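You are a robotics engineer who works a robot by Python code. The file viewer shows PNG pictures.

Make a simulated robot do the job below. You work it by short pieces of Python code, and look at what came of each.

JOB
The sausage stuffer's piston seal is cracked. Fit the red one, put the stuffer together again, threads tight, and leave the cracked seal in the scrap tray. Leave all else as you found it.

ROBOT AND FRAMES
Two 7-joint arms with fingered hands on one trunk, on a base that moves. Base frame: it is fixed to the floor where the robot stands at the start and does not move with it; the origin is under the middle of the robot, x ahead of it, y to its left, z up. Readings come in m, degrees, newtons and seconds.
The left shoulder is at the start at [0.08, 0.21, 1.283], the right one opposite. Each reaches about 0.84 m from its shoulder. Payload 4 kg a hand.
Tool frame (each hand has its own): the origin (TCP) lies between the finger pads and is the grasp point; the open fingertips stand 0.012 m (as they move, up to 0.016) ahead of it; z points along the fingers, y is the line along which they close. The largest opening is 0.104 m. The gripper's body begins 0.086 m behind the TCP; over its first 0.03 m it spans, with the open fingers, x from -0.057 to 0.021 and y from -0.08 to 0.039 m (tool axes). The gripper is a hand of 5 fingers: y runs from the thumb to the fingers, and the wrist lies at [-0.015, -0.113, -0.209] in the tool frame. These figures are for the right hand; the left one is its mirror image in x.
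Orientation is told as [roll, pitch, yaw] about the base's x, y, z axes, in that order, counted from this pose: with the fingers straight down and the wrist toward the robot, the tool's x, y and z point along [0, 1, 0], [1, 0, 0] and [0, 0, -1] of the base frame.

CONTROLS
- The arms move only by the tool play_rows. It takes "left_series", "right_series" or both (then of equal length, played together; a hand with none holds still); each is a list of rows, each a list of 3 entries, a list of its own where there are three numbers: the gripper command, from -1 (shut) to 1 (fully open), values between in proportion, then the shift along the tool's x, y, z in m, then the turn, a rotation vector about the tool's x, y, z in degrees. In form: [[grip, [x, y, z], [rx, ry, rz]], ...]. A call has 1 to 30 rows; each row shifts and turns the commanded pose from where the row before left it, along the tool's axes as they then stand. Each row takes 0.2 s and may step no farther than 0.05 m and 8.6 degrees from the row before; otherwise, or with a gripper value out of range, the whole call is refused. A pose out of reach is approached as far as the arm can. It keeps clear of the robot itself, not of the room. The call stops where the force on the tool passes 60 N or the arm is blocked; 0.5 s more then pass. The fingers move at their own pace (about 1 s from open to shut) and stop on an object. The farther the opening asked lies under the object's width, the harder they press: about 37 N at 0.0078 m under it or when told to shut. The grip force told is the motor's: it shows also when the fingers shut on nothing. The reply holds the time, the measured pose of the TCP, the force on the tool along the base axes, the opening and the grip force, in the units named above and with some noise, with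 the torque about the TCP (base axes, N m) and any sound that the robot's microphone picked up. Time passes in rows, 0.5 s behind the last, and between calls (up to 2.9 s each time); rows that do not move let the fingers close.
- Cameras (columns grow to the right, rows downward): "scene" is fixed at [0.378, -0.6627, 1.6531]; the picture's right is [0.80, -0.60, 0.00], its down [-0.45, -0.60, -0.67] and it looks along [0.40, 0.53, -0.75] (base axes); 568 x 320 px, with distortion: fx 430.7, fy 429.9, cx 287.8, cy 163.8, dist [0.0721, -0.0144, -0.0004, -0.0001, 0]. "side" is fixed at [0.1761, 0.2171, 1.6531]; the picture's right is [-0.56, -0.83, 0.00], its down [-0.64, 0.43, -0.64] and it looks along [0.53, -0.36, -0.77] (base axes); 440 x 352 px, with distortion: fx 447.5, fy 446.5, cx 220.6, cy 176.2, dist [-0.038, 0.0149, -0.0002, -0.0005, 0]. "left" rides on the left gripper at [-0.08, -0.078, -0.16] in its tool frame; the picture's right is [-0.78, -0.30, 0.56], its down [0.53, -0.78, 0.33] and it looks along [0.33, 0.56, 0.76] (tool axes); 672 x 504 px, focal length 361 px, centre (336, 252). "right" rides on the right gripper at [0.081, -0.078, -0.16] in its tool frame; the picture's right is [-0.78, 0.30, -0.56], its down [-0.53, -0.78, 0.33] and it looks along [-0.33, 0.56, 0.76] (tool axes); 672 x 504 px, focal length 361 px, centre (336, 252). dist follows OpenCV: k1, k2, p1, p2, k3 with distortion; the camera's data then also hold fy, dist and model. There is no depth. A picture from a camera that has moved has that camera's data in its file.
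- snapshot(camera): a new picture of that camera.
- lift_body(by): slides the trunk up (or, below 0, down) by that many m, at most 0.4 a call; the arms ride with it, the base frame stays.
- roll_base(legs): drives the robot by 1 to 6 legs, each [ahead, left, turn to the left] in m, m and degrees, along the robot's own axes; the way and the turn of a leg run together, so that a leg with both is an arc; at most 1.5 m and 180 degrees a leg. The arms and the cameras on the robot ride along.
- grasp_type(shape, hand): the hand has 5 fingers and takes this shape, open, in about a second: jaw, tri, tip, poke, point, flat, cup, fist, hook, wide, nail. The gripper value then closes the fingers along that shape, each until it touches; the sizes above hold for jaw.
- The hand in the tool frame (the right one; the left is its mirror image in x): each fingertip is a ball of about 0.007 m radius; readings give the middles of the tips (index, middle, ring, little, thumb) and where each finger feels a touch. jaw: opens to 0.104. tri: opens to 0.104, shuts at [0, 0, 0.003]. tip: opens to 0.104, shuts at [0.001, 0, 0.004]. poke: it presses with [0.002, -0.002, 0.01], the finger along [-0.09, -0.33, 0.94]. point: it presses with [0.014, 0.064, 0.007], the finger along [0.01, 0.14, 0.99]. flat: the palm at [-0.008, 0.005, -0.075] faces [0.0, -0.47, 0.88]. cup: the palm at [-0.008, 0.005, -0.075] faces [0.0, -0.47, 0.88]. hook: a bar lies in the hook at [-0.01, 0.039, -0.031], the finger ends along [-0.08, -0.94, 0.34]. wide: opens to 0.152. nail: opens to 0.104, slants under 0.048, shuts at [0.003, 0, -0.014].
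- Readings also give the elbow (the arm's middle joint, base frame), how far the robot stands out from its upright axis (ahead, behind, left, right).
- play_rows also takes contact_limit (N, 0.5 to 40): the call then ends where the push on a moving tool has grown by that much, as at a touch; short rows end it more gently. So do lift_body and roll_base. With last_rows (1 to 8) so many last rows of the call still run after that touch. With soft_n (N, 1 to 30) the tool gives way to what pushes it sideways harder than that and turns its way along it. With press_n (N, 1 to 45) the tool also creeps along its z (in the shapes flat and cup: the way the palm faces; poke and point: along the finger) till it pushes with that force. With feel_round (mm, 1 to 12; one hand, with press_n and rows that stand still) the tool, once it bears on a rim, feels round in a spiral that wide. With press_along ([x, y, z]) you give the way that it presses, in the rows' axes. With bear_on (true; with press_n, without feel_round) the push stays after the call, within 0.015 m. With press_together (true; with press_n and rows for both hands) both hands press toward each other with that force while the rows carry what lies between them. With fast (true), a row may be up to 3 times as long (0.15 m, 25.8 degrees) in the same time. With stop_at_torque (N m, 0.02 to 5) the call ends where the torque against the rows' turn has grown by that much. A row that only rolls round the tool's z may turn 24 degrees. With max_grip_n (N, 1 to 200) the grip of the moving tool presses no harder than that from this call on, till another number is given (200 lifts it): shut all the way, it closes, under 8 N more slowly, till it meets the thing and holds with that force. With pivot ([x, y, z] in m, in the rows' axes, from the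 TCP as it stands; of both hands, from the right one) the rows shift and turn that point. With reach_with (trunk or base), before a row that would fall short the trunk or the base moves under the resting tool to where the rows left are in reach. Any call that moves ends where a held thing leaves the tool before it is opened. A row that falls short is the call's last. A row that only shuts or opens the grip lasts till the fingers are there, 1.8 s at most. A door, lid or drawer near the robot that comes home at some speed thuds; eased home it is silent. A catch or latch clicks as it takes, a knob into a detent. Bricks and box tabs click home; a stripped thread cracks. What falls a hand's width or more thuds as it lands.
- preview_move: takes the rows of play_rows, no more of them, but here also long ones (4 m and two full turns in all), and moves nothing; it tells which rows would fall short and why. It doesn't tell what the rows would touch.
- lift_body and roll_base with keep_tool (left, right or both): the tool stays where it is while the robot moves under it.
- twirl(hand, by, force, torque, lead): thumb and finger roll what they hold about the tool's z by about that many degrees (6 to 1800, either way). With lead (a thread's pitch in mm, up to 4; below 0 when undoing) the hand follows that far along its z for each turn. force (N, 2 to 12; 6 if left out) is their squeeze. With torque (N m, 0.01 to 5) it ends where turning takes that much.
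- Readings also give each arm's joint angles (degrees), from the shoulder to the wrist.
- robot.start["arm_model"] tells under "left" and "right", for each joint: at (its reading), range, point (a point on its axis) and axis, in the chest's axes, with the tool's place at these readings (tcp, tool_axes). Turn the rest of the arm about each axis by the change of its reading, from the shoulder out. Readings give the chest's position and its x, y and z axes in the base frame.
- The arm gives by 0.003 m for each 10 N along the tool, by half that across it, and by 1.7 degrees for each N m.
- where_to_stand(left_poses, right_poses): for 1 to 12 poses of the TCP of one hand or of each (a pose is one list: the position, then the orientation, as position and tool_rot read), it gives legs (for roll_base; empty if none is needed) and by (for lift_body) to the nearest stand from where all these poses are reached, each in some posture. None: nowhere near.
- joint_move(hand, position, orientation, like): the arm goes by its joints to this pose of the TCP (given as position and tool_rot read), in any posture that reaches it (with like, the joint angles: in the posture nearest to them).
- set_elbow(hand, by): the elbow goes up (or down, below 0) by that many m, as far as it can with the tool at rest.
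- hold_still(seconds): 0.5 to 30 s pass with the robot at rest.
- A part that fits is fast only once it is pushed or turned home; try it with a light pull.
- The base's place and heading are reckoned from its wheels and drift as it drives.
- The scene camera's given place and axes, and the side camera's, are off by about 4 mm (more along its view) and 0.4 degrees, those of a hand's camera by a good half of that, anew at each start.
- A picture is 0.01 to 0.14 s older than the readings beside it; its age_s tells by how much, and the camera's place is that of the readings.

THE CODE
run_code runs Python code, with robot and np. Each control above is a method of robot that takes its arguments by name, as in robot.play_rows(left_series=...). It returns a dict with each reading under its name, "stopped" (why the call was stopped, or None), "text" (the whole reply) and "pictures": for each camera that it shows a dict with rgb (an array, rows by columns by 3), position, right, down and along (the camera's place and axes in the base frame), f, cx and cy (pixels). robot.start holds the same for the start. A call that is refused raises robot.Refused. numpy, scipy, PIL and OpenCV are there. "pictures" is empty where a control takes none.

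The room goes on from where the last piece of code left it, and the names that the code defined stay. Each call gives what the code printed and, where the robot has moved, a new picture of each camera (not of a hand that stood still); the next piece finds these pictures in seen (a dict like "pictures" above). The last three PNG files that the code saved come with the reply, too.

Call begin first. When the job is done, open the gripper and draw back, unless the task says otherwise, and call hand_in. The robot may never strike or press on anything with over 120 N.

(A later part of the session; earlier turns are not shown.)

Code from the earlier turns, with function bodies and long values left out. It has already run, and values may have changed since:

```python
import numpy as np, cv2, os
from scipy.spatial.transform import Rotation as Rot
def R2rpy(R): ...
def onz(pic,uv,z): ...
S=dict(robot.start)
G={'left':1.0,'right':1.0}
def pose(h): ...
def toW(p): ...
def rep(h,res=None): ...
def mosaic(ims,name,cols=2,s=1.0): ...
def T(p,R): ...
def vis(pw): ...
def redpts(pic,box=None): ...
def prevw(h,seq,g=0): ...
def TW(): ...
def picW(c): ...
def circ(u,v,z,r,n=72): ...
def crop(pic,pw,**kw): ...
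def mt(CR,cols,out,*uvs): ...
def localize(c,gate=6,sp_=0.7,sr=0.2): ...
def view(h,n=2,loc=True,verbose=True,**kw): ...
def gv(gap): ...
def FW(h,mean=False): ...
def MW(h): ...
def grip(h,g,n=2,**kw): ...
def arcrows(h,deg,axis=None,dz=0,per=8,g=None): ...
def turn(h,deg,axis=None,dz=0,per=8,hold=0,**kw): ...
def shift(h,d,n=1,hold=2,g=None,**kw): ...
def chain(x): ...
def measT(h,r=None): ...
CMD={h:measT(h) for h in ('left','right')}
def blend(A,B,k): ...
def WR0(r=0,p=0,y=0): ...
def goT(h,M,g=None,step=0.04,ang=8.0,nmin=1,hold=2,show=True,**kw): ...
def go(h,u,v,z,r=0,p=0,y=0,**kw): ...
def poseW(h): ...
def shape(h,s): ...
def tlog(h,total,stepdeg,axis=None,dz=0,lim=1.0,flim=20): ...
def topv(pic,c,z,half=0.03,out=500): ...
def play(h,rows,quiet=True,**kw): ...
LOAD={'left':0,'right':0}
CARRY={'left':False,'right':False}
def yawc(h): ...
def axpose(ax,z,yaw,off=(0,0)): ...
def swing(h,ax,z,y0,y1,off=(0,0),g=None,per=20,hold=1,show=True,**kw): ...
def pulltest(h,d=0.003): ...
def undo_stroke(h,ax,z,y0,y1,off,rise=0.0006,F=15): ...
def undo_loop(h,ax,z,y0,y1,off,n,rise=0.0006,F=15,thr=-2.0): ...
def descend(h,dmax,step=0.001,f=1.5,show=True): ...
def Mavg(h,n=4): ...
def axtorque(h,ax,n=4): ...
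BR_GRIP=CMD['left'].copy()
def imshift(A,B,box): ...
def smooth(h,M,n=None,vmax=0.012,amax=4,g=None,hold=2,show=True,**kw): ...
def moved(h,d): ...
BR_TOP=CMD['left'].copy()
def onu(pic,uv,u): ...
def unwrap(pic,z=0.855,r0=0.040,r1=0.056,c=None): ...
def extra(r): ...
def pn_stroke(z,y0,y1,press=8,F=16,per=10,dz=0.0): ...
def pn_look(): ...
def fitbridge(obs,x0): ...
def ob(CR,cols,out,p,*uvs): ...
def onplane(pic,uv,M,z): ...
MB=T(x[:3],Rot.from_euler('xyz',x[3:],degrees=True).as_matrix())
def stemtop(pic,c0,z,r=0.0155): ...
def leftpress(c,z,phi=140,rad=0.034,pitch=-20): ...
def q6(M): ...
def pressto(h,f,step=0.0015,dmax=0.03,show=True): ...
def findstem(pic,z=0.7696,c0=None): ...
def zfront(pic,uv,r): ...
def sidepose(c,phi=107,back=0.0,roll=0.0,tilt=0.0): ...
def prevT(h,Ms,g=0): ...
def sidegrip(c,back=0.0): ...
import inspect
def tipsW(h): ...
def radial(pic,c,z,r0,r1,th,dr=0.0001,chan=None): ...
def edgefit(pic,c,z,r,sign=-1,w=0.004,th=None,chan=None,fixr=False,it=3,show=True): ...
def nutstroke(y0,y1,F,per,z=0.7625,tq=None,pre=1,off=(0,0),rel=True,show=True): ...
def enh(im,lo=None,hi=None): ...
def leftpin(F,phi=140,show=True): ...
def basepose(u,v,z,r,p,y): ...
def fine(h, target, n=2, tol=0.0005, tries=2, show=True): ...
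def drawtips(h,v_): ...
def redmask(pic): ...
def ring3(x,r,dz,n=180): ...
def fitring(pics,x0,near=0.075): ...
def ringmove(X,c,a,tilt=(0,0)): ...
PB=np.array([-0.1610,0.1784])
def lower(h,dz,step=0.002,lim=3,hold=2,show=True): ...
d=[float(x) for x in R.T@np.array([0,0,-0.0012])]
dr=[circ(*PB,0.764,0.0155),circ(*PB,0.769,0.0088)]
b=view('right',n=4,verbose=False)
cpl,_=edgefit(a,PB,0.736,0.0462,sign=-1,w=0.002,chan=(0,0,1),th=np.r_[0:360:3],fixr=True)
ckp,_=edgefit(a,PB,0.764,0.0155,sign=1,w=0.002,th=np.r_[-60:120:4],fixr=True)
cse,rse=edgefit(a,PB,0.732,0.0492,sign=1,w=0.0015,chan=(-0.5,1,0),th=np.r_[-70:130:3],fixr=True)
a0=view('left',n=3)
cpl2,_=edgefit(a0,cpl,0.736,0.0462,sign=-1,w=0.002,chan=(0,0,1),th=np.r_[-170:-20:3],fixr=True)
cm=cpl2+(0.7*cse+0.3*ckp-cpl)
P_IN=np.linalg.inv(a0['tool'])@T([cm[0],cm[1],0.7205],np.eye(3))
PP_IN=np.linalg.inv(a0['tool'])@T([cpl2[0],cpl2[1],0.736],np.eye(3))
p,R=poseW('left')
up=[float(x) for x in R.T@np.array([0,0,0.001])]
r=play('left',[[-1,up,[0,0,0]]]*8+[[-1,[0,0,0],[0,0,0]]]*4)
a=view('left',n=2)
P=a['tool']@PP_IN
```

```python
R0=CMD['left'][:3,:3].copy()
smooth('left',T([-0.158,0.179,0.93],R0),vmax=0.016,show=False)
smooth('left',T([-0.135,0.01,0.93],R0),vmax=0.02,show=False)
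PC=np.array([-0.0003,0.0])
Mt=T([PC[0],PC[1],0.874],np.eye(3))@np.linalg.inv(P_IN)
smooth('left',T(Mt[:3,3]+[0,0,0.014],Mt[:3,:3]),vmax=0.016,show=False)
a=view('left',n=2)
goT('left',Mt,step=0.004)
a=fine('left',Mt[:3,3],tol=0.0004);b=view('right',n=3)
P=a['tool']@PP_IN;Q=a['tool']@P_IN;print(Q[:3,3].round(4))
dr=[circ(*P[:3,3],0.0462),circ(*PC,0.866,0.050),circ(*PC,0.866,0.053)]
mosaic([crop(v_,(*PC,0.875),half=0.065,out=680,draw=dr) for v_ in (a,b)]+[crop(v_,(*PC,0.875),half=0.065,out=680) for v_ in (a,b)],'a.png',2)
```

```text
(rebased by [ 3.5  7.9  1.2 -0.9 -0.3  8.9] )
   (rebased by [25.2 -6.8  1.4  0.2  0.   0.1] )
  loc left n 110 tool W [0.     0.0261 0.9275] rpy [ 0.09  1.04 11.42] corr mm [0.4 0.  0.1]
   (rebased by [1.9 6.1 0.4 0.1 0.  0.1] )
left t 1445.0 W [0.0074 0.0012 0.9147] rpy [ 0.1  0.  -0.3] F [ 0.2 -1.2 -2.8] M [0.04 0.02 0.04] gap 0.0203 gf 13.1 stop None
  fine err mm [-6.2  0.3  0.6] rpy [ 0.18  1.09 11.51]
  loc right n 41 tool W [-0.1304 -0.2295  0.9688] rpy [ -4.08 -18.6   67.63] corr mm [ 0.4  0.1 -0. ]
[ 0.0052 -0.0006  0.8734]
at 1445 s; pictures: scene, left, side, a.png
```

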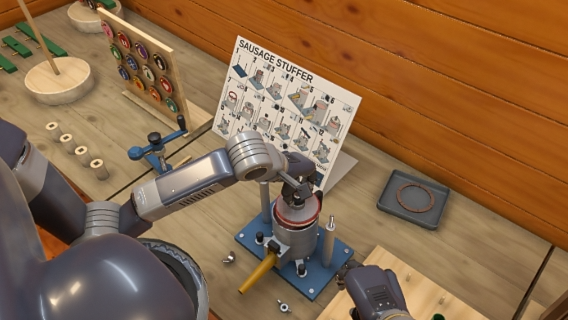

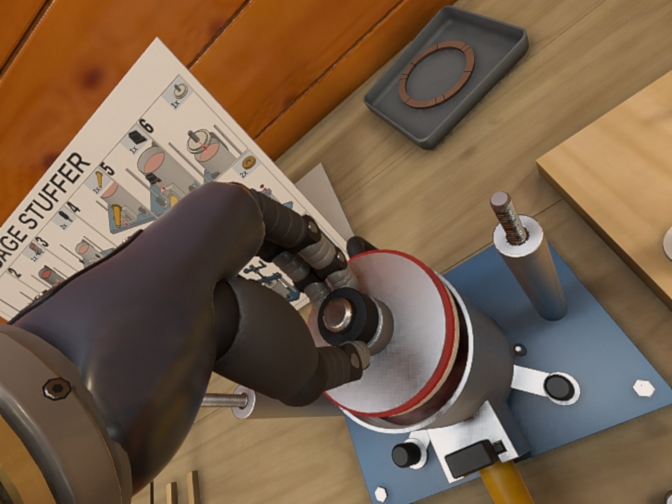

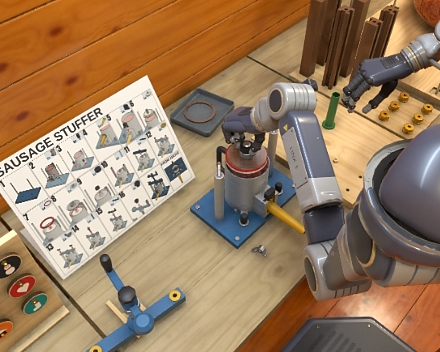

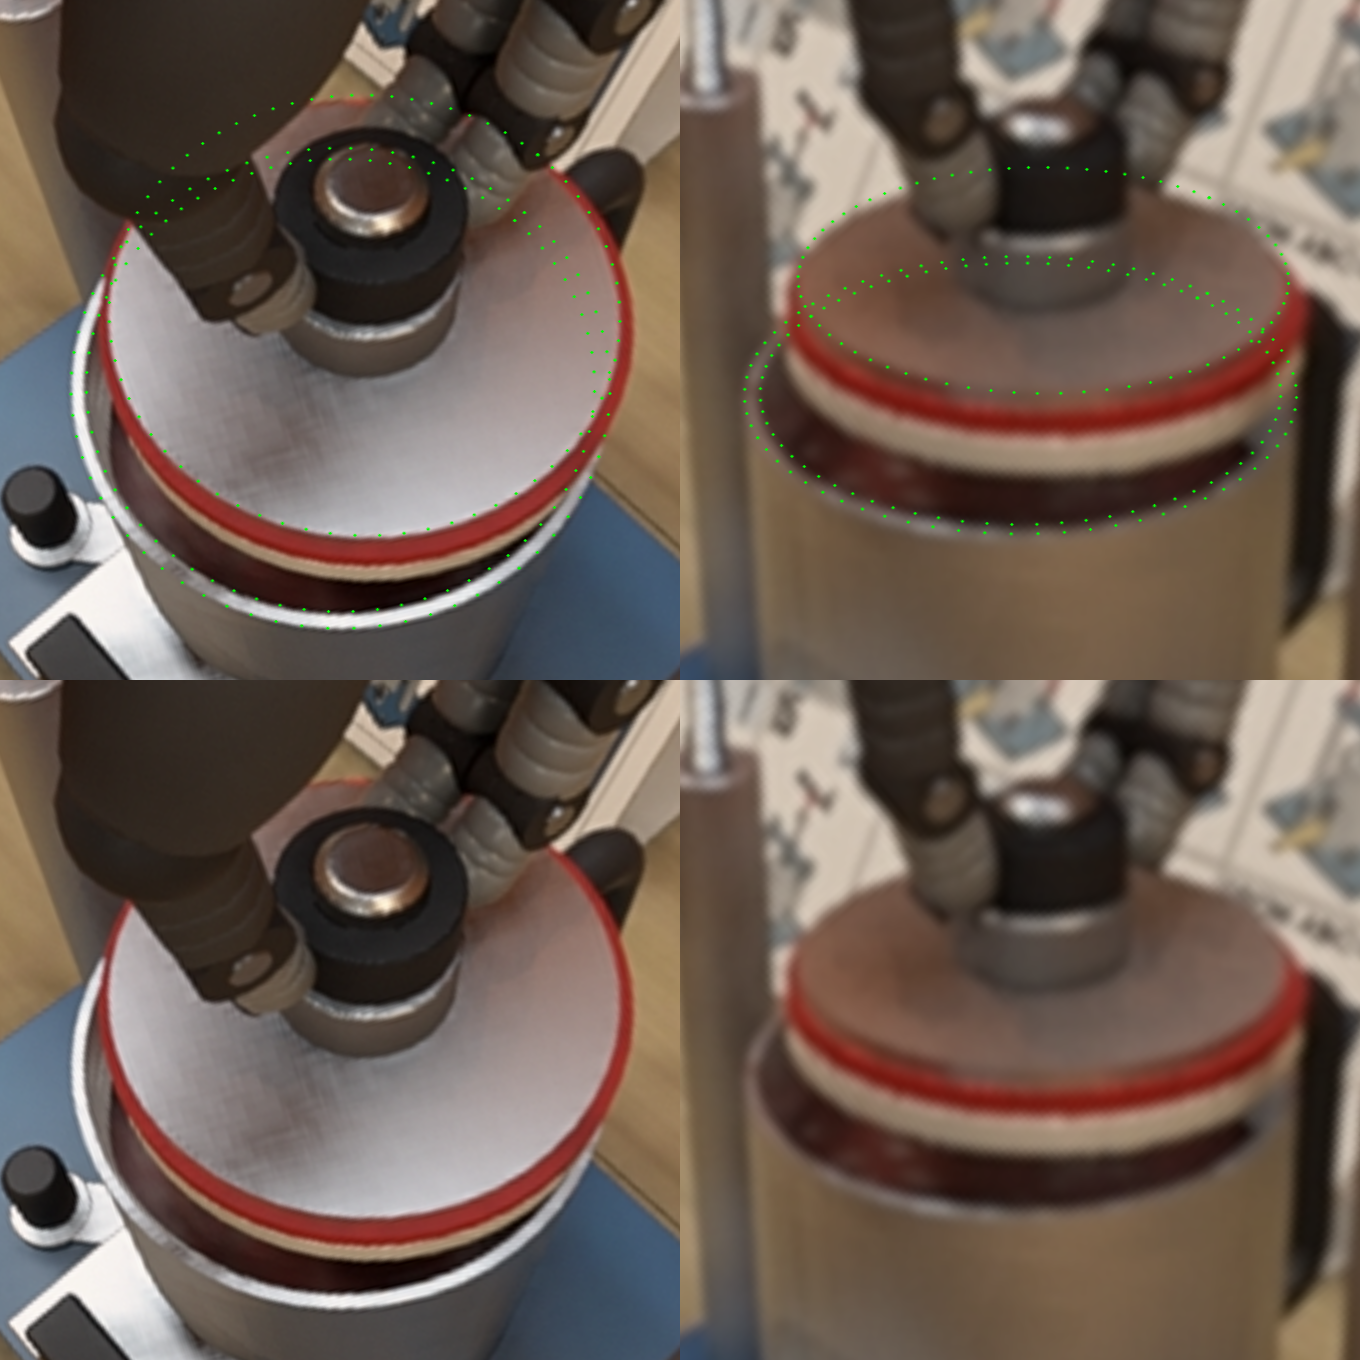

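```python
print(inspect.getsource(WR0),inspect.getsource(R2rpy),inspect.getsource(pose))
R0=np.array([[0,1,0],[1,0,0],[0,0,-1.]])
rep('left');rep('right')
CMD['left']=measT('left');CMD['right']=measT('right')
a=view('left',n=2);b=view('right',n=2)
print(Mt.round(4));print(CMD['left'].round(4))
```

```text
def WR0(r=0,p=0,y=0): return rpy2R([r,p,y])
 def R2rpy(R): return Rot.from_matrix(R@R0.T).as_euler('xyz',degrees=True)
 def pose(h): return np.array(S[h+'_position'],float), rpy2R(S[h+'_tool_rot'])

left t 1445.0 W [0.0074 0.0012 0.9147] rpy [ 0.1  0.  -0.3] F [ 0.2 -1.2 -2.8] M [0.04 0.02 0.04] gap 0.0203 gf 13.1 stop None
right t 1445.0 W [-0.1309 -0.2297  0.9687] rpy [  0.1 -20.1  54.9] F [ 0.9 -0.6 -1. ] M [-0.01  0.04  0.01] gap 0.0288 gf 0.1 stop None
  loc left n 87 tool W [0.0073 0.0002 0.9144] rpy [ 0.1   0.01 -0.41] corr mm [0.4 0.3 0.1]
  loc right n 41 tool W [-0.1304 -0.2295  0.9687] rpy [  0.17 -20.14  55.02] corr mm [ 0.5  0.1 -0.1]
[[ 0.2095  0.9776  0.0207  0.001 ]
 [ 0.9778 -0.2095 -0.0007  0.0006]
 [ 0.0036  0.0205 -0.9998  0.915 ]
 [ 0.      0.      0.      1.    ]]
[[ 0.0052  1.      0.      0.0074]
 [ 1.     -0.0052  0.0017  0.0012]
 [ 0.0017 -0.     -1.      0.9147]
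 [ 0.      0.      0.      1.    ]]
at 1445 s; pictures: none, as the robot has not moved
```

```python
Mt=T([PC[0],PC[1],0.871],Rot.from_euler('z',12,degrees=True).as_matrix())@np.linalg.inv(P_IN)
smooth('left',Mt,vmax=0.003,amax=1)
a=fine('left',Mt[:3,3],tol=0.0004);b=view('right',n=3,verbose=False)
P=a['tool']@PP_IN;Q=a['tool']@P_IN;print(Q[:3,3].round(4))
c_pl,_=edgefit(a,P[:2,3],P[2,3],0.0462,sign=-1,w=0.0015,chan=(0,0,1),th=np.r_[-170:-10:3],fixr=True);print(P[:3,3].round(4))
c_rim,r_rim=edgefit(a,PC,0.866,0.050,sign=1,w=0.0015,th=np.r_[170:290:3],fixr=True)
dr=[circ(*P[:3,3],0.0462),circ(*PC,0.866,0.050),circ(*PC,0.866,0.053)]
mosaic([crop(v_,(*PC,0.875),half=0.065,out=680,draw=dr) for v_ in (a,b)],'a.png',2)
```

```text
left t 1446.4 W [0.0003 0.0015 0.9112] rpy [ 0.3 -1.1  0.2] F [ 0.8  0.9 -1.8] M [ 0.01 -0.    0.01] gap 0.0199 gf 13.5 stop None
  fine err mm [-0.   0.4  1.2] rpy [ 0.23 -1.35  0.05]
  fine err mm [ 1.  -0.3 -0.2] rpy [ 0.13 -1.39 -0.05]
  fine err mm [-0.5  0.9 -0.1] rpy [ 0.18 -1.27  0.05]
[ 0.0003 -0.0009  0.8711]
  edgefit c [-0.0013 -0.0022] r 0.0462 inliers 53 / 54 rms 0.07
[-0.0009 -0.0016  0.8866]
  edgefit c [-0.0005 -0.0009] r 0.05 inliers 38 / 40 rms 0.14
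at 1448 s; pictures: scene, left, side, a.png
```

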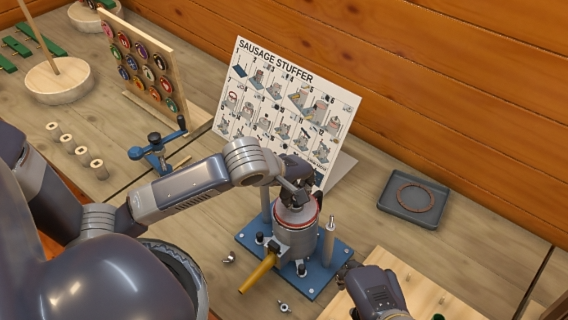

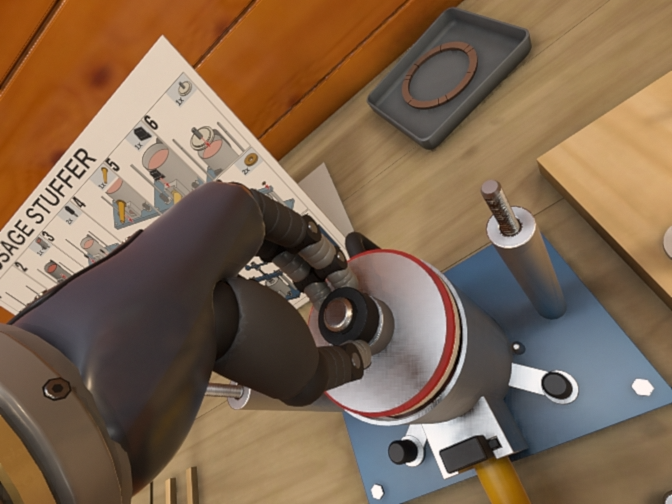

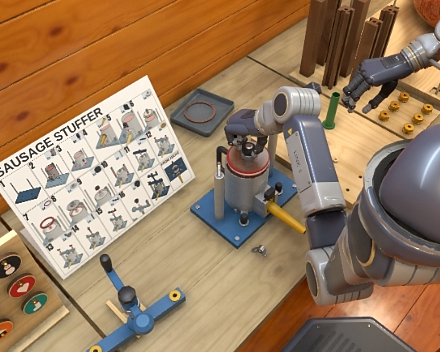

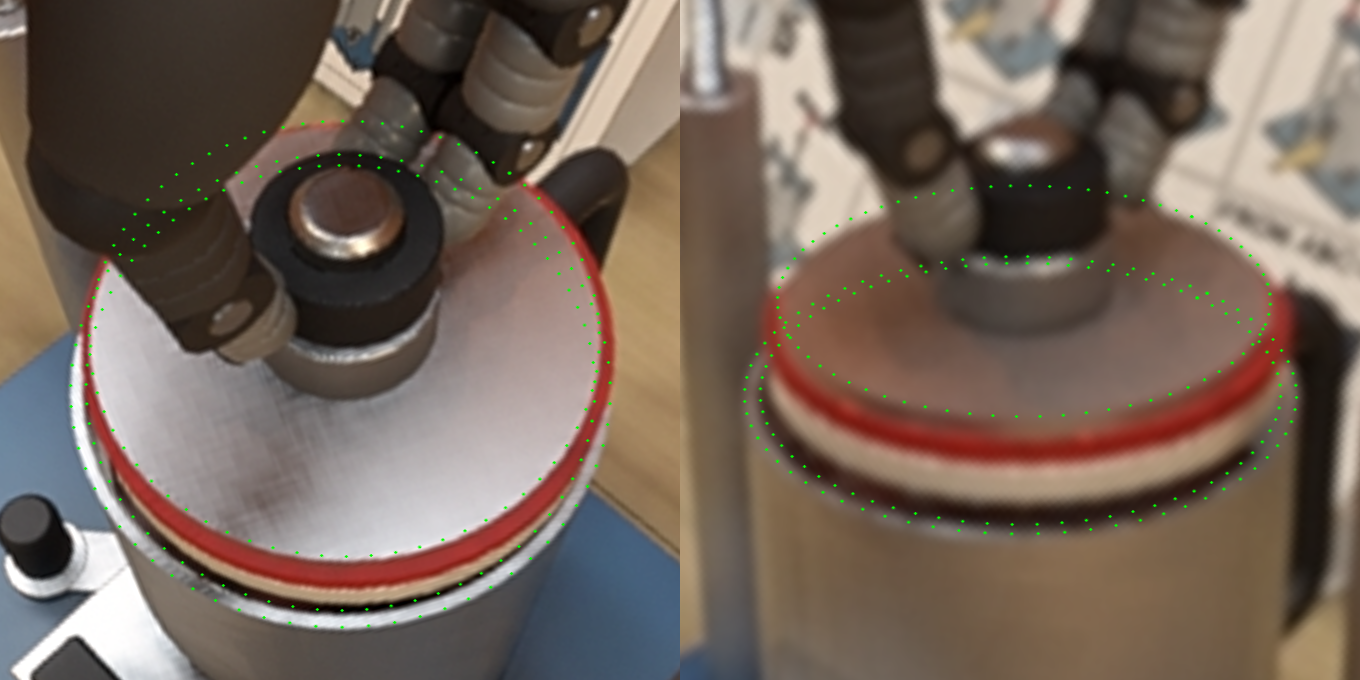

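```python
shift('left',[-0.0002,0.0009,0],hold=2)
def stepdown(h,n,step=0.002,lim=1.5,load=None,show=True):
    load=LOAD[h] if load is None else load
    p,R=poseW(h);d=[float(x) for x in R.T@np.array([0,0,-step])]
    for k in range(n):
        r=play(h,[[G[h],d,[0,0,0]]]+[[G[h],[0,0,0],[0,0,0]]]*3);F=FW(h,True)
        if show: print('cmd %.4f meas'%CMD[h][2,3],measT(h,r)[:3,3].round(4),F.round(1),MW(h).round(2),[l for l in r['text'].split('\n') if 'heard' in l] or '',S['stopped'] or '')
        if F[2]+load>lim or r['stopped']: return True
    return False
CARRY['left']=False
stepdown('left',17,lim=2.0)
a=view('left',n=2);b=view('right',n=2,verbose=False)
print((a['tool']@P_IN)[:3,3].round(4))
mosaic([crop(v_,(*PC,0.865),half=0.065,out=680) for v_ in (a,b)],'a.png',2)
```

```text
left t 1448.3 W [0.0015 0.0014 0.9127] rpy [ 0.2 -1.1  0.2] F [ 0.3 -0.1 -2.2] M [ 0.01 -0.02  0.  ] gap 0.0202 gf 12.9 stop None
cmd 0.9104 meas [0.0016 0.0013 0.9096] [-0.3 -0.1 -2.3] [0.   0.01 0.01]  
cmd 0.9084 meas [-0.0003  0.0024  0.9086] [-0.1  0.3 -2.7] [0.02 0.01 0.  ]  
cmd 0.9064 meas [0.0008 0.0026 0.9063] [-0.2 -0.1 -2.8] [ 0.01 -0.    0.03]  
cmd 0.9044 meas [0.0015 0.0018 0.9046] [ 0.3  0.2 -1.9] [-0.02 -0.05 -0.01]  
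cmd 0.9024 meas [0.0009 0.0016 0.9021] [-0.2 -0.3 -2.3] [ 0.01 -0.01 -0.01]  
cmd 0.9004 meas [0.0015 0.002  0.9003] [-0.1 -0.3 -2.3] [-0.03 -0.01  0.  ]  
cmd 0.8984 meas [0.0019 0.002  0.8982] [ 0.2 -0.1 -2.5] [-0.02 -0.02  0.01]  
cmd 0.8964 meas [0.002  0.0018 0.8964] [ 0.   0.1 -2.2] [ 0.02  0.02 -0.01]  
cmd 0.8944 meas [0.0012 0.0026 0.8952] [ 0.1  0.3 -2.4] [0.02 0.01 0.01]  
cmd 0.8924 meas [0.0024 0.0021 0.8915] [-0.   0.5 -2.6] [-0.   -0.02 -0.01]  
cmd 0.8904 meas [0.0016 0.0018 0.8914] [-0.2 -0.  -2.4] [ 0.02 -0.01  0.01]  
cmd 0.8884 meas [0.002  0.0021 0.8881] [-0.1 -0.3 -2.7] [-0.03 -0.03  0.01]  
cmd 0.8864 meas [0.0025 0.0022 0.8868] [ 0.2 -0.1 -2.3] [-0.   -0.02  0.02]  
cmd 0.8844 meas [0.0027 0.0018 0.8864] [-0.   0.  -2.3] [ 0.02 -0.01  0.07]  
cmd 0.8824 meas [0.0014 0.0017 0.8839] [-0.2  0.4  0.1] [-0.   -0.02  0.  ]  
  loc left n 109 tool W [0.0017 0.0016 0.8835] rpy [ 0.14 -1.38  0.02] corr mm [ 0.1  0.  -0.1]
[0.0007 0.0007 0.8425]
at 1462 s; pictures: scene, left, side, a.png
```

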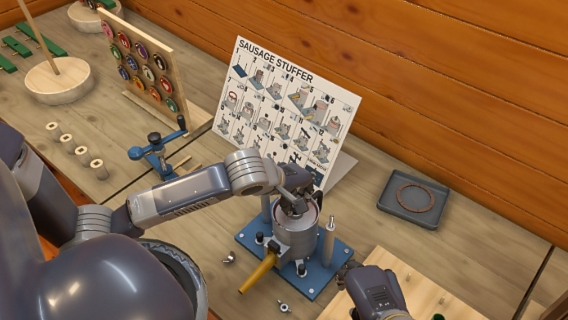

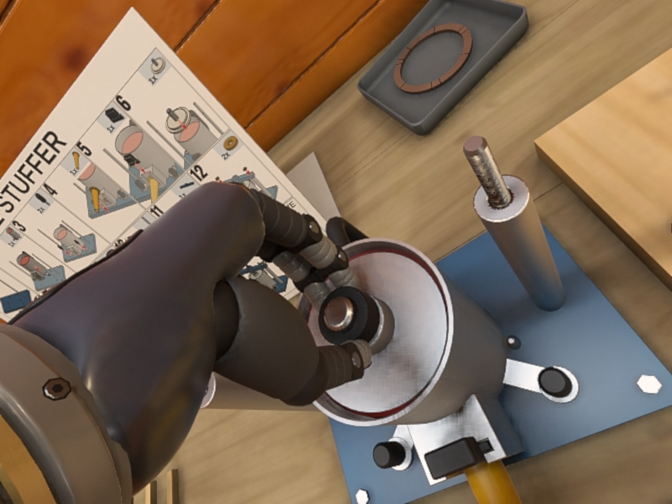

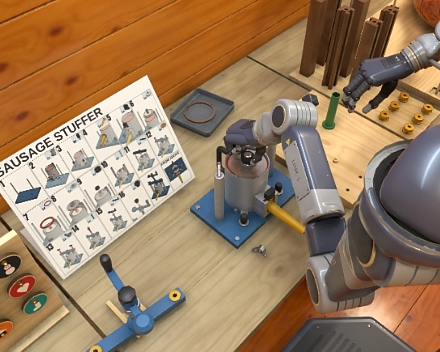

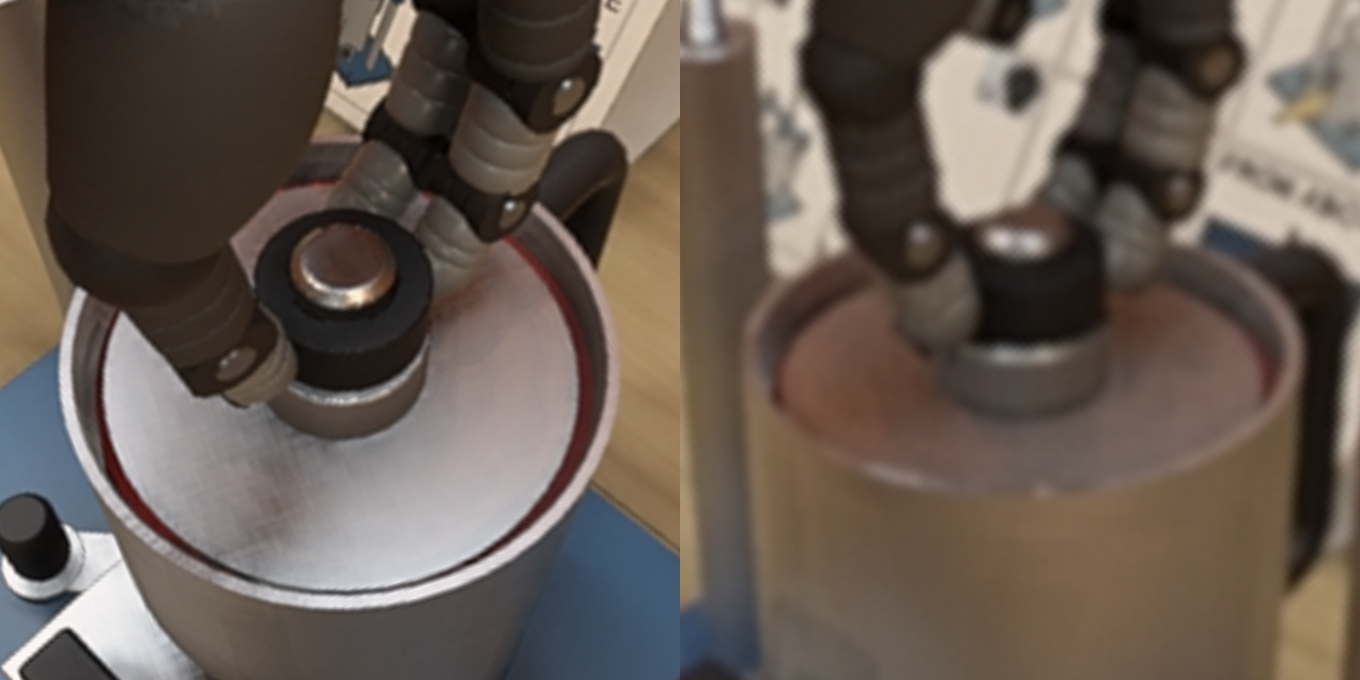

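```python
LOAD['left']=0
stepdown('left',3,step=0.0012,lim=4.0)
shift('left',[0,0,0.002],hold=1)
play('left',[[gv(0.045),[0,0,0],[0,0,0]]]*2)
shift('left',[0,0,0.05],n=5,hold=2)
a=view('left',n=4);b=view('right',n=3,verbose=False)
edgefit(a,PC,0.858,0.0462,sign=-1,w=0.002,chan=(0,0,1),th=np.r_[0:360:3],fixr=True)
edgefit(a,PC,0.886,0.0155,sign=1,w=0.002,th=np.r_[-60:120:4],fixr=True)
mosaic([crop(v_,(*PC,0.865),half=0.065,out=680) for v_ in (a,b)],'a.png',2)
print(MB.round(4)); print(BR_GRIP.round(4),BR_TOP.round(4))
```

```text
cmd 0.8812 meas [0.0016 0.0016 0.8836] [-1.2  0.7  2.8] [-0.05 -0.02 -0.01]  
cmd 0.8800 meas [0.0015 0.0017 0.8835] [-0.8  0.5  3.9] [-0.02 -0.04  0.01]  
cmd 0.8788 meas [0.0017 0.0015 0.8834] [-1.6  0.6  4.8] [-0.02  0.01  0.  ]  
left t 1465.0 W [0.0019 0.0014 0.8834] rpy [ 0.2 -1.2  0.2] F [-1.3  1.1  4. ] M [-0.02 -0.01  0.01] gap 0.0194 gf 13.0 stop None
left t 1469.6 W [0.0008 0.0017 0.931 ] rpy [ 0.3 -1.2  0.1] F [-0.5 -0.1 -0.4] M [-0.01 -0.05 -0.01] gap 0.0442 gf 0.0 stop None
  loc left n 91 tool W [0.0015 0.0011 0.9312] rpy [ 0.17 -1.18  0.03] corr mm [ 0.4  0.4 -0.3]
  edgefit c [-0.0003 -0.0011] r 0.0462 inliers 108 / 120 rms 0.13
  edgefit c [ 0.0007 -0.0009] r 0.0155 inliers 45 / 45 rms 0.19
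[[ 0.9908  0.1343 -0.0151 -0.0704]
 [-0.1343  0.9909  0.0017  0.4095]
 [ 0.0152  0.0003  0.9999  0.73  ]
 [ 0.      0.      0.      1.    ]]
[[-0.2508  0.968  -0.0005  0.0005]
 [ 0.968   0.2508 -0.0015  0.0007]
 [-0.0013 -0.0009 -1.      1.0523]
 [ 0.      0.      0.      1.    ]] [[-0.2508  0.968  -0.0005  0.0005]
 [ 0.968   0.2508 -0.0015  0.0007]
 [-0.0013 -0.0009 -1.      1.1203]
 [ 0.      0.      0.      1.    ]]
at 1470 s; pictures: scene, left, side, a.png
```

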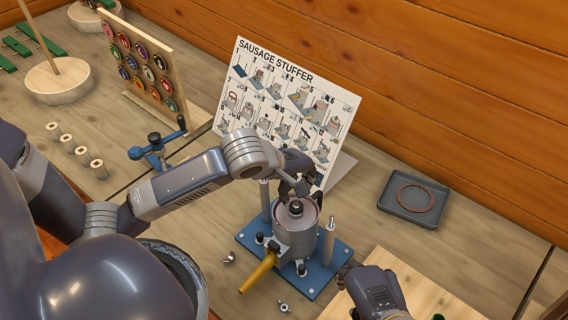

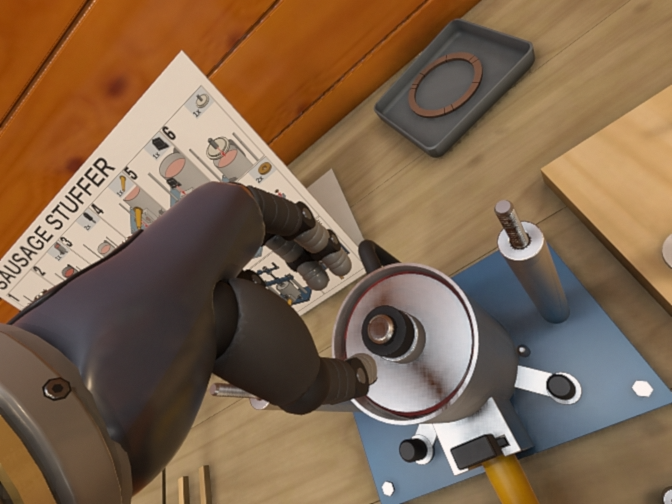

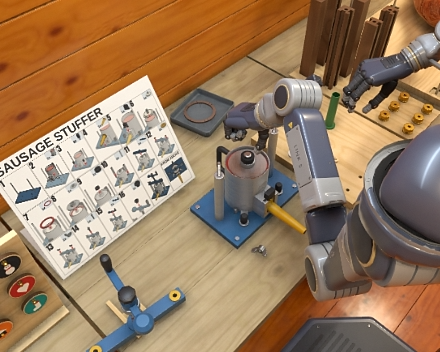

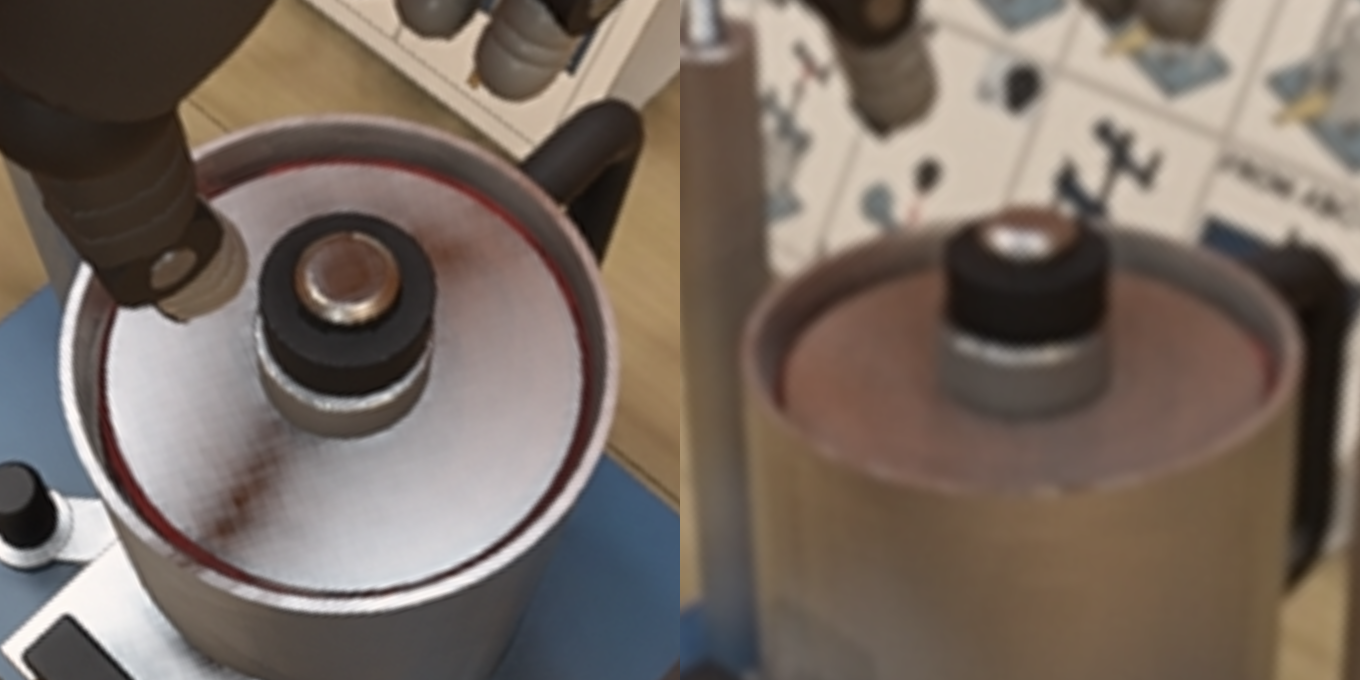

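```python
prevw('left',[(0,0,1.0,0,0,0),(-0.16,0.2,1.02,0,0,-15),(-0.16,0.50,1.0,0,0,-50),(-0.10,0.56,0.90,0,0,-70)])
go('left',0,0,1.0,0,0,0,show=False)
go('left',-0.16,0.2,1.02,0,0,-15,show=False)
go('left',-0.16,0.50,1.0,0,0,-50)
a1=view('left',n=3)
print(S['left_joint angles'],toW(np.array(S['left_elbow'])))
mosaic([a1],'a.png',1,s=1.8)
```

```text
[1, 2, 3, 4] every row is in reach
left fingertips at the last pose, as now bent (base frame): [[0.517, 0.28, 0.896], [0.532, 0.29, 0.896], [0.526, 0.329, 0.956], [0.535, 0.336, 0.962], [0.493, 0.336, 0.897]]
left t 1476.5 W [-0.1591  0.5001  1.0007] rpy [  0.    0.  -50.2] F [ 0.8 -0.3  1.1] M [-0.   -0.02 -0.02] gap 0.0442 gf 0.0 stop None
  loc left n 198 tool W [-0.1582  0.4995  1.0006] rpy [ -0.    -0.08 -50.21] corr mm [0.2 0.2 0. ]
[87.9, 43.3, -40.5, 86.3, 71.1, -112.5, -72.5] [-0.4194  0.4406  1.0529]
at 1477 s; pictures: scene, left, side, a.png
```

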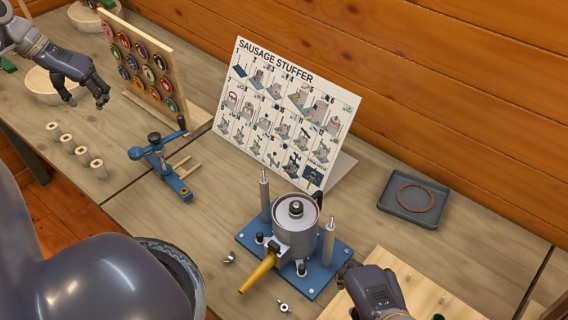

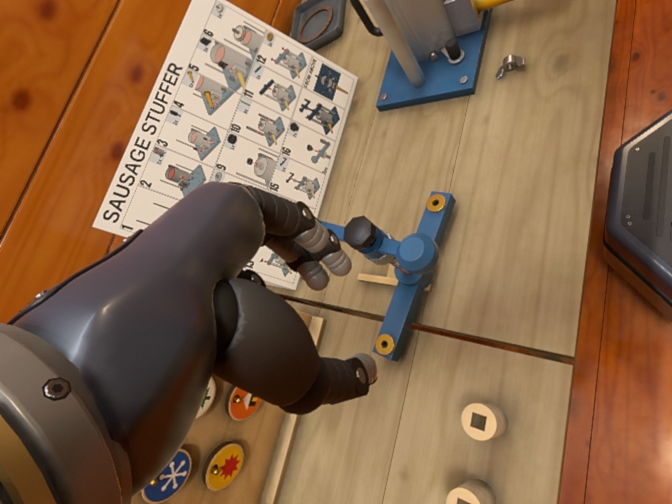

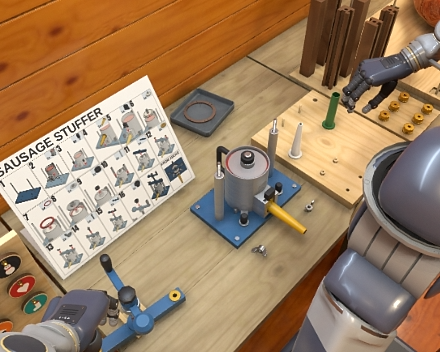

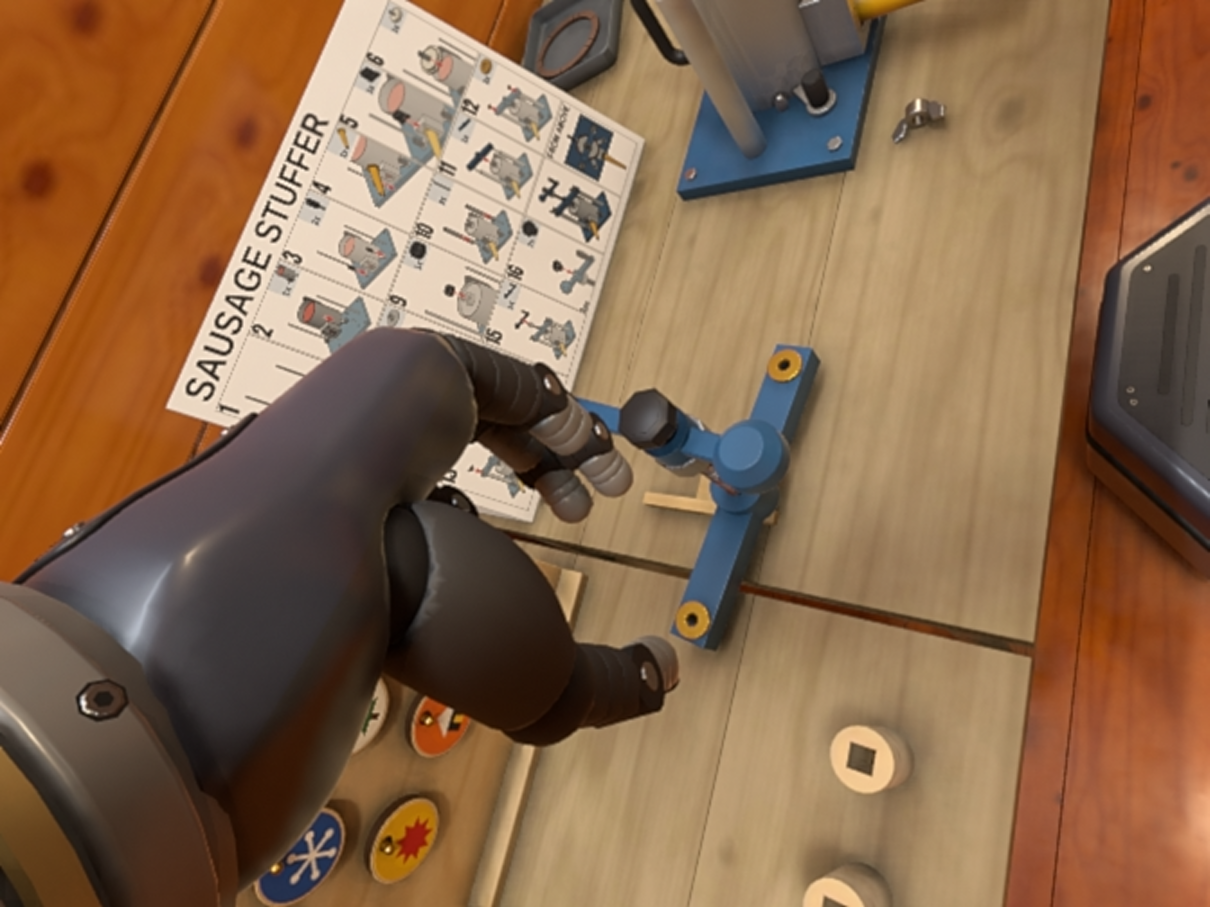

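```python
print(onz(a1,(482,420),0.785),onz(a1,(317,317),0.735))
shape('left','point');print(S['left_fingertips'])
TIPP=np.array([-0.0138,0.064,0.0])
def tippose(p,yaw,pitch=0):
    R=WR0(0,pitch,yaw);return T(np.array(p)-R@TIPP,R)
HL=(MB@np.array([0,0.0952,0.021,1]))[:3];HR=(MB@np.array([0,-0.0952,0.021,1]))[:3];print(HL,HR)
ax_=MB[:3,1]
M1=tippose(HL+ax_*0.03+[0,0,0.16],-65,-5);M2=tippose(HL+ax_*0.03+[0,0,0.04],-65,-5)
prevT('left',[M1,M2,tippose(HL+ax_*0.015+[0,0,0.007],-65,-5)])
goT('left',M1,show=False);goT('left',M2,step=0.02)
a=view('left',n=5)
mosaic([crop(a,HL,half=0.03,out=700,draw=[circ(*HL[:2],HL[2]+0.0037,0.011)]),a],'a.png',2)
```

```text
[-0.1897  0.5483  0.785 ] [0.0691 0.4943 0.735 ]
[[-0.0141, 0.0653, -0.002], [0.0095, -0.0068, -0.0555], [0.0252, -0.0104, -0.0599], [0.0365, -0.0109, -0.0608], [-0.019, 0.0335, -0.0281]]
[-0.0579  0.5038  0.751 ] [-0.0835  0.3152  0.7509]
[2, 4, 5] left hand would fall short: row 3, 4, 5 (row 3: joint 4 at its end (1 is at the shoulder); short by 0.041 m and 0.0 degrees; the last pose is in reach with the trunk moved by -0.1 m; with reach_with the robot looks for a place from which the rows are in reach)
   (rebased by [  0.1  11.6 -99.3   0.   -0.    0.2] )
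left t 1480.6 W [-0.067   0.5946  0.8854] rpy [  0.   -5.  -65.2] F [-0.7  0.4  0.4] M [-0.01 -0.04  0.  ] gap 0.0 gf 0.0 stop None
   >> left hand out of reach, approached as far as the arm can: row 2 (row 2: joint 4 at its end (1 is at the shoulder); short by 0.021 m and 0.0 degrees)
  loc left n 105 tool W [-0.067   0.5949  0.8859] rpy [ -0.22  -5.04 -65.14] corr mm [ 0.4 -0.  -0.1]
at 1481 s; pictures: scene, left, side, a.png
```

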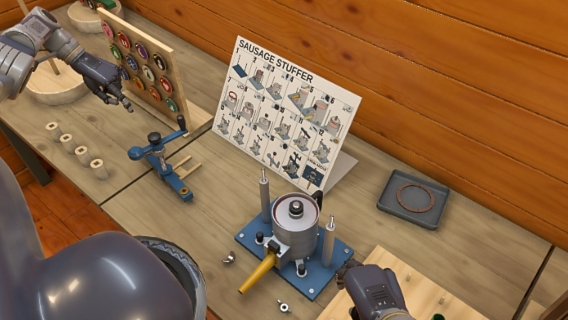

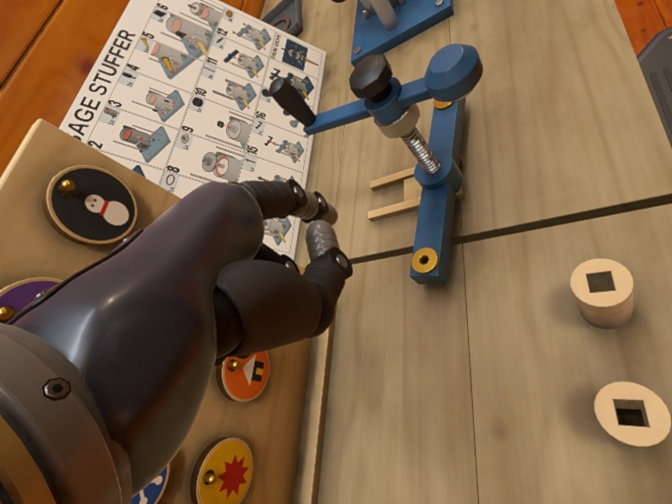

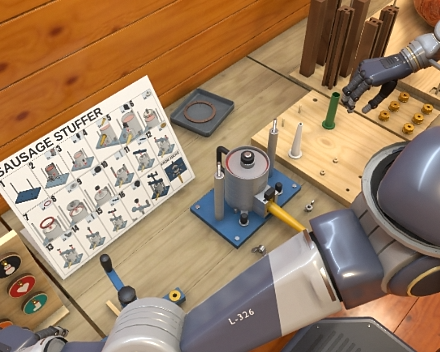

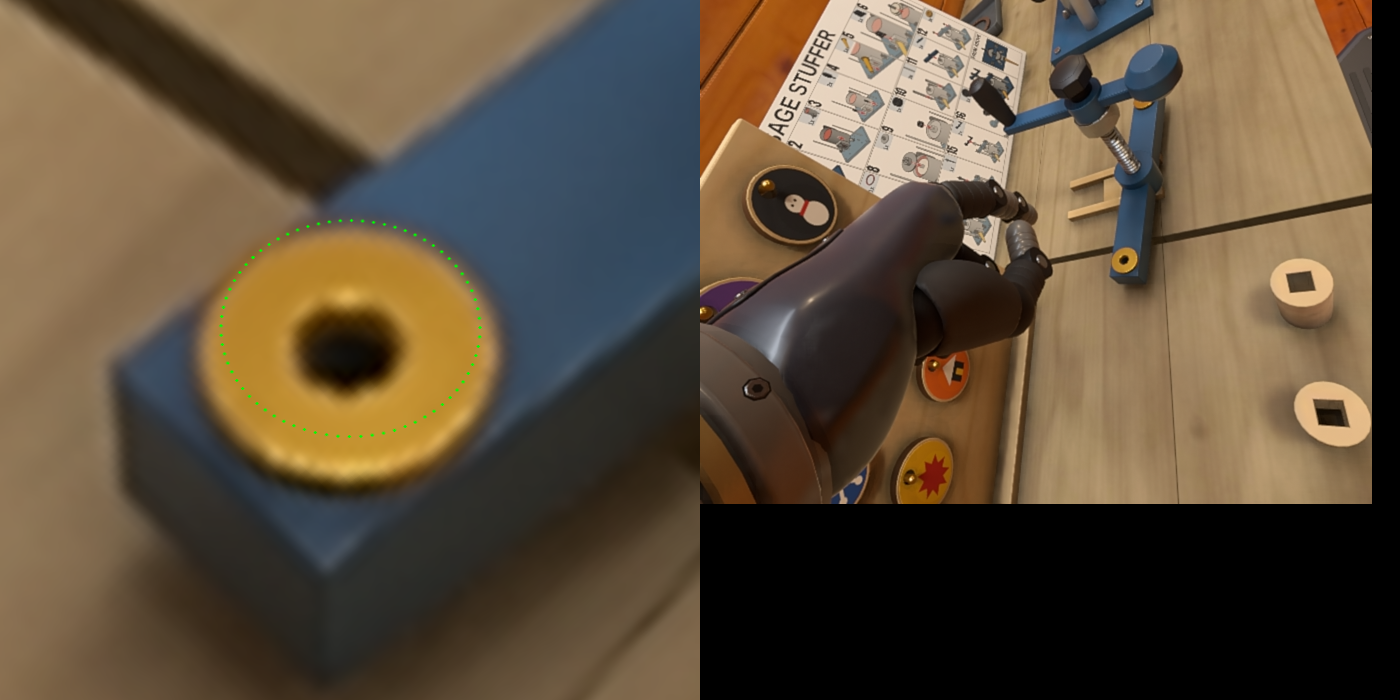

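```python
cr_=crop(a,HL,half=0.03,out=700)
e1=onz(cr_,(112,373),0.751);e2=onz(cr_,(325,572),0.751);print(e1,e2,np.linalg.norm(e1-e2))
cw,rw=edgefit(a,HL[:2]+[0,0.002],0.7547,0.0125,sign=-1,w=0.003,chan=(1,0,-1),th=np.r_[-130:60:4])
cwi,rwi=edgefit(a,cw,0.7547,0.0045,sign=1,w=0.002,chan=(1,0,-1),th=np.r_[0:360:8])
mid=(e1+e2)/2;print('washer from end',(mid[:2]-cw)@ax_[:2],'lateral',(cw-mid[:2])@MB[:2,0],'end from centre',(mid-MB[:3,3])@ax_)
cw1,rw1=edgefit(a1,HR[:2],0.7547,0.0125,sign=-1,w=0.003,chan=(1,0,-1),th=np.r_[0:360:8])
cw2,rw2=edgefit(a1,cw,0.7547,0.0125,sign=-1,w=0.003,chan=(1,0,-1),th=np.r_[0:360:8]);print('washer distance',np.linalg.norm(cw1-cw2))
M1=tippose(HL+ax_*0.03+[0,0,0.14],-22,0);M2=tippose(HL+ax_*0.03+[0,0,0.04],-22,0)
prevT('left',[M1,M2,tippose(HL+ax_*0.015+[0,0,0.007],-22,0)])
mosaic([topv(a,HL[:2],0.751,half=0.03,out=600),topv(a1,HL[:2],0.751,half=0.03,out=600),topv(a1,HR[:2],0.751,half=0.03,out=600)],'a.png',3)
```

```text
[-0.0439  0.5188  0.751 ] [-0.0705  0.5219  0.751 ] 0.02678002987302291
  edgefit c [-0.0595  0.5059] r 0.0126 inliers 48 / 48 rms 0.15
  edgefit c [-0.0592  0.5059] r 0.004 inliers 44 / 45 rms 0.17
washer from end 0.014624526032734116 lateral -0.0003637916532084055 end from centre 0.1116666713085853
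  edgefit c [-0.0838  0.3163] r 0.0124 inliers 45 / 45 rms 0.21
  edgefit c [-0.0597  0.5059] r 0.0124 inliers 45 / 45 rms 0.2
washer distance 0.19109183146757575
[2, 3, 4] every row is in reach
at 1481 s; pictures: scene, side, a.png
```

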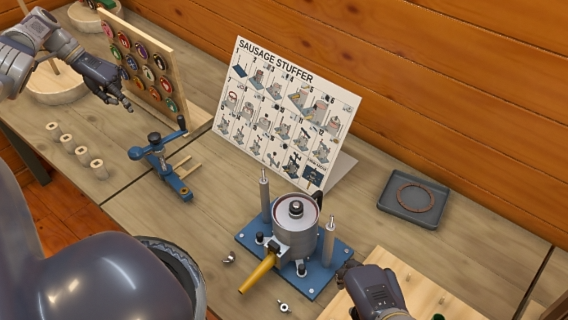

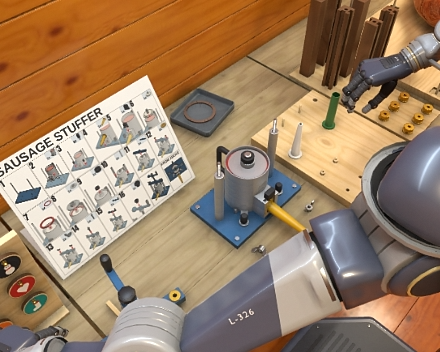

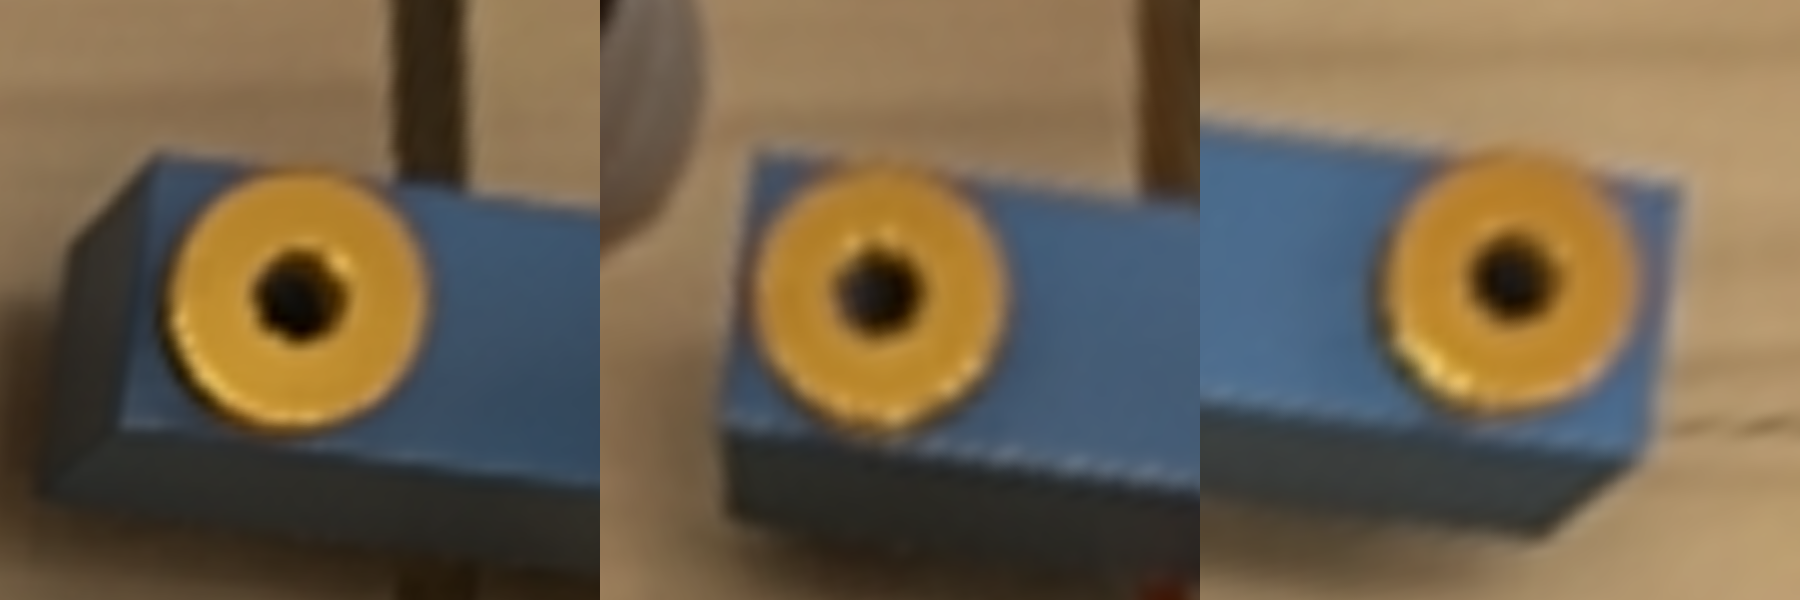

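```python
goT('left',M1,show=False);goT('left',M2,step=0.02)
a=view('left',n=5)
print(tipsW('left').round(4)[[0,4]],S['left_fingertips'][0])
cw,rw=edgefit(a,cw,0.7547,0.0125,sign=-1,w=0.002,chan=(1,0,-1),th=np.r_[-100:80:4],fixr=True)
cwi,rwi=edgefit(a,cw,0.7547,0.004,sign=1,w=0.002,chan=(1,0,-1),th=np.r_[0:360:8])
mosaic([topv(a,HL[:2],0.751,half=0.03,out=600),a],'a.png',2)
```

```text
left t 1483.9 W [-0.106   0.5707  0.7927] rpy [  0.2  -0.2 -22. ] F [-0.4  0.4 -0.4] M [ 0.01 -0.01 -0.02] gap 0.0 gf 0.1 stop None
  loc left n 0 tool W [-0.1069  0.5702  0.793 ] rpy [  0.13  -0.2  -22.03] corr mm [0. 0. 0.]
[[-0.0528  0.5337  0.7932]
 [-0.0834  0.5426  0.8206]] [-0.0143, 0.0632, -0.0003]
  edgefit c [-0.0579  0.5064] r 0.0125 inliers 45 / 45 rms 0.12
  edgefit c [-0.0577  0.5065] r 0.0042 inliers 42 / 45 rms 0.19
at 1484 s; pictures: scene, left, side, a.png
```

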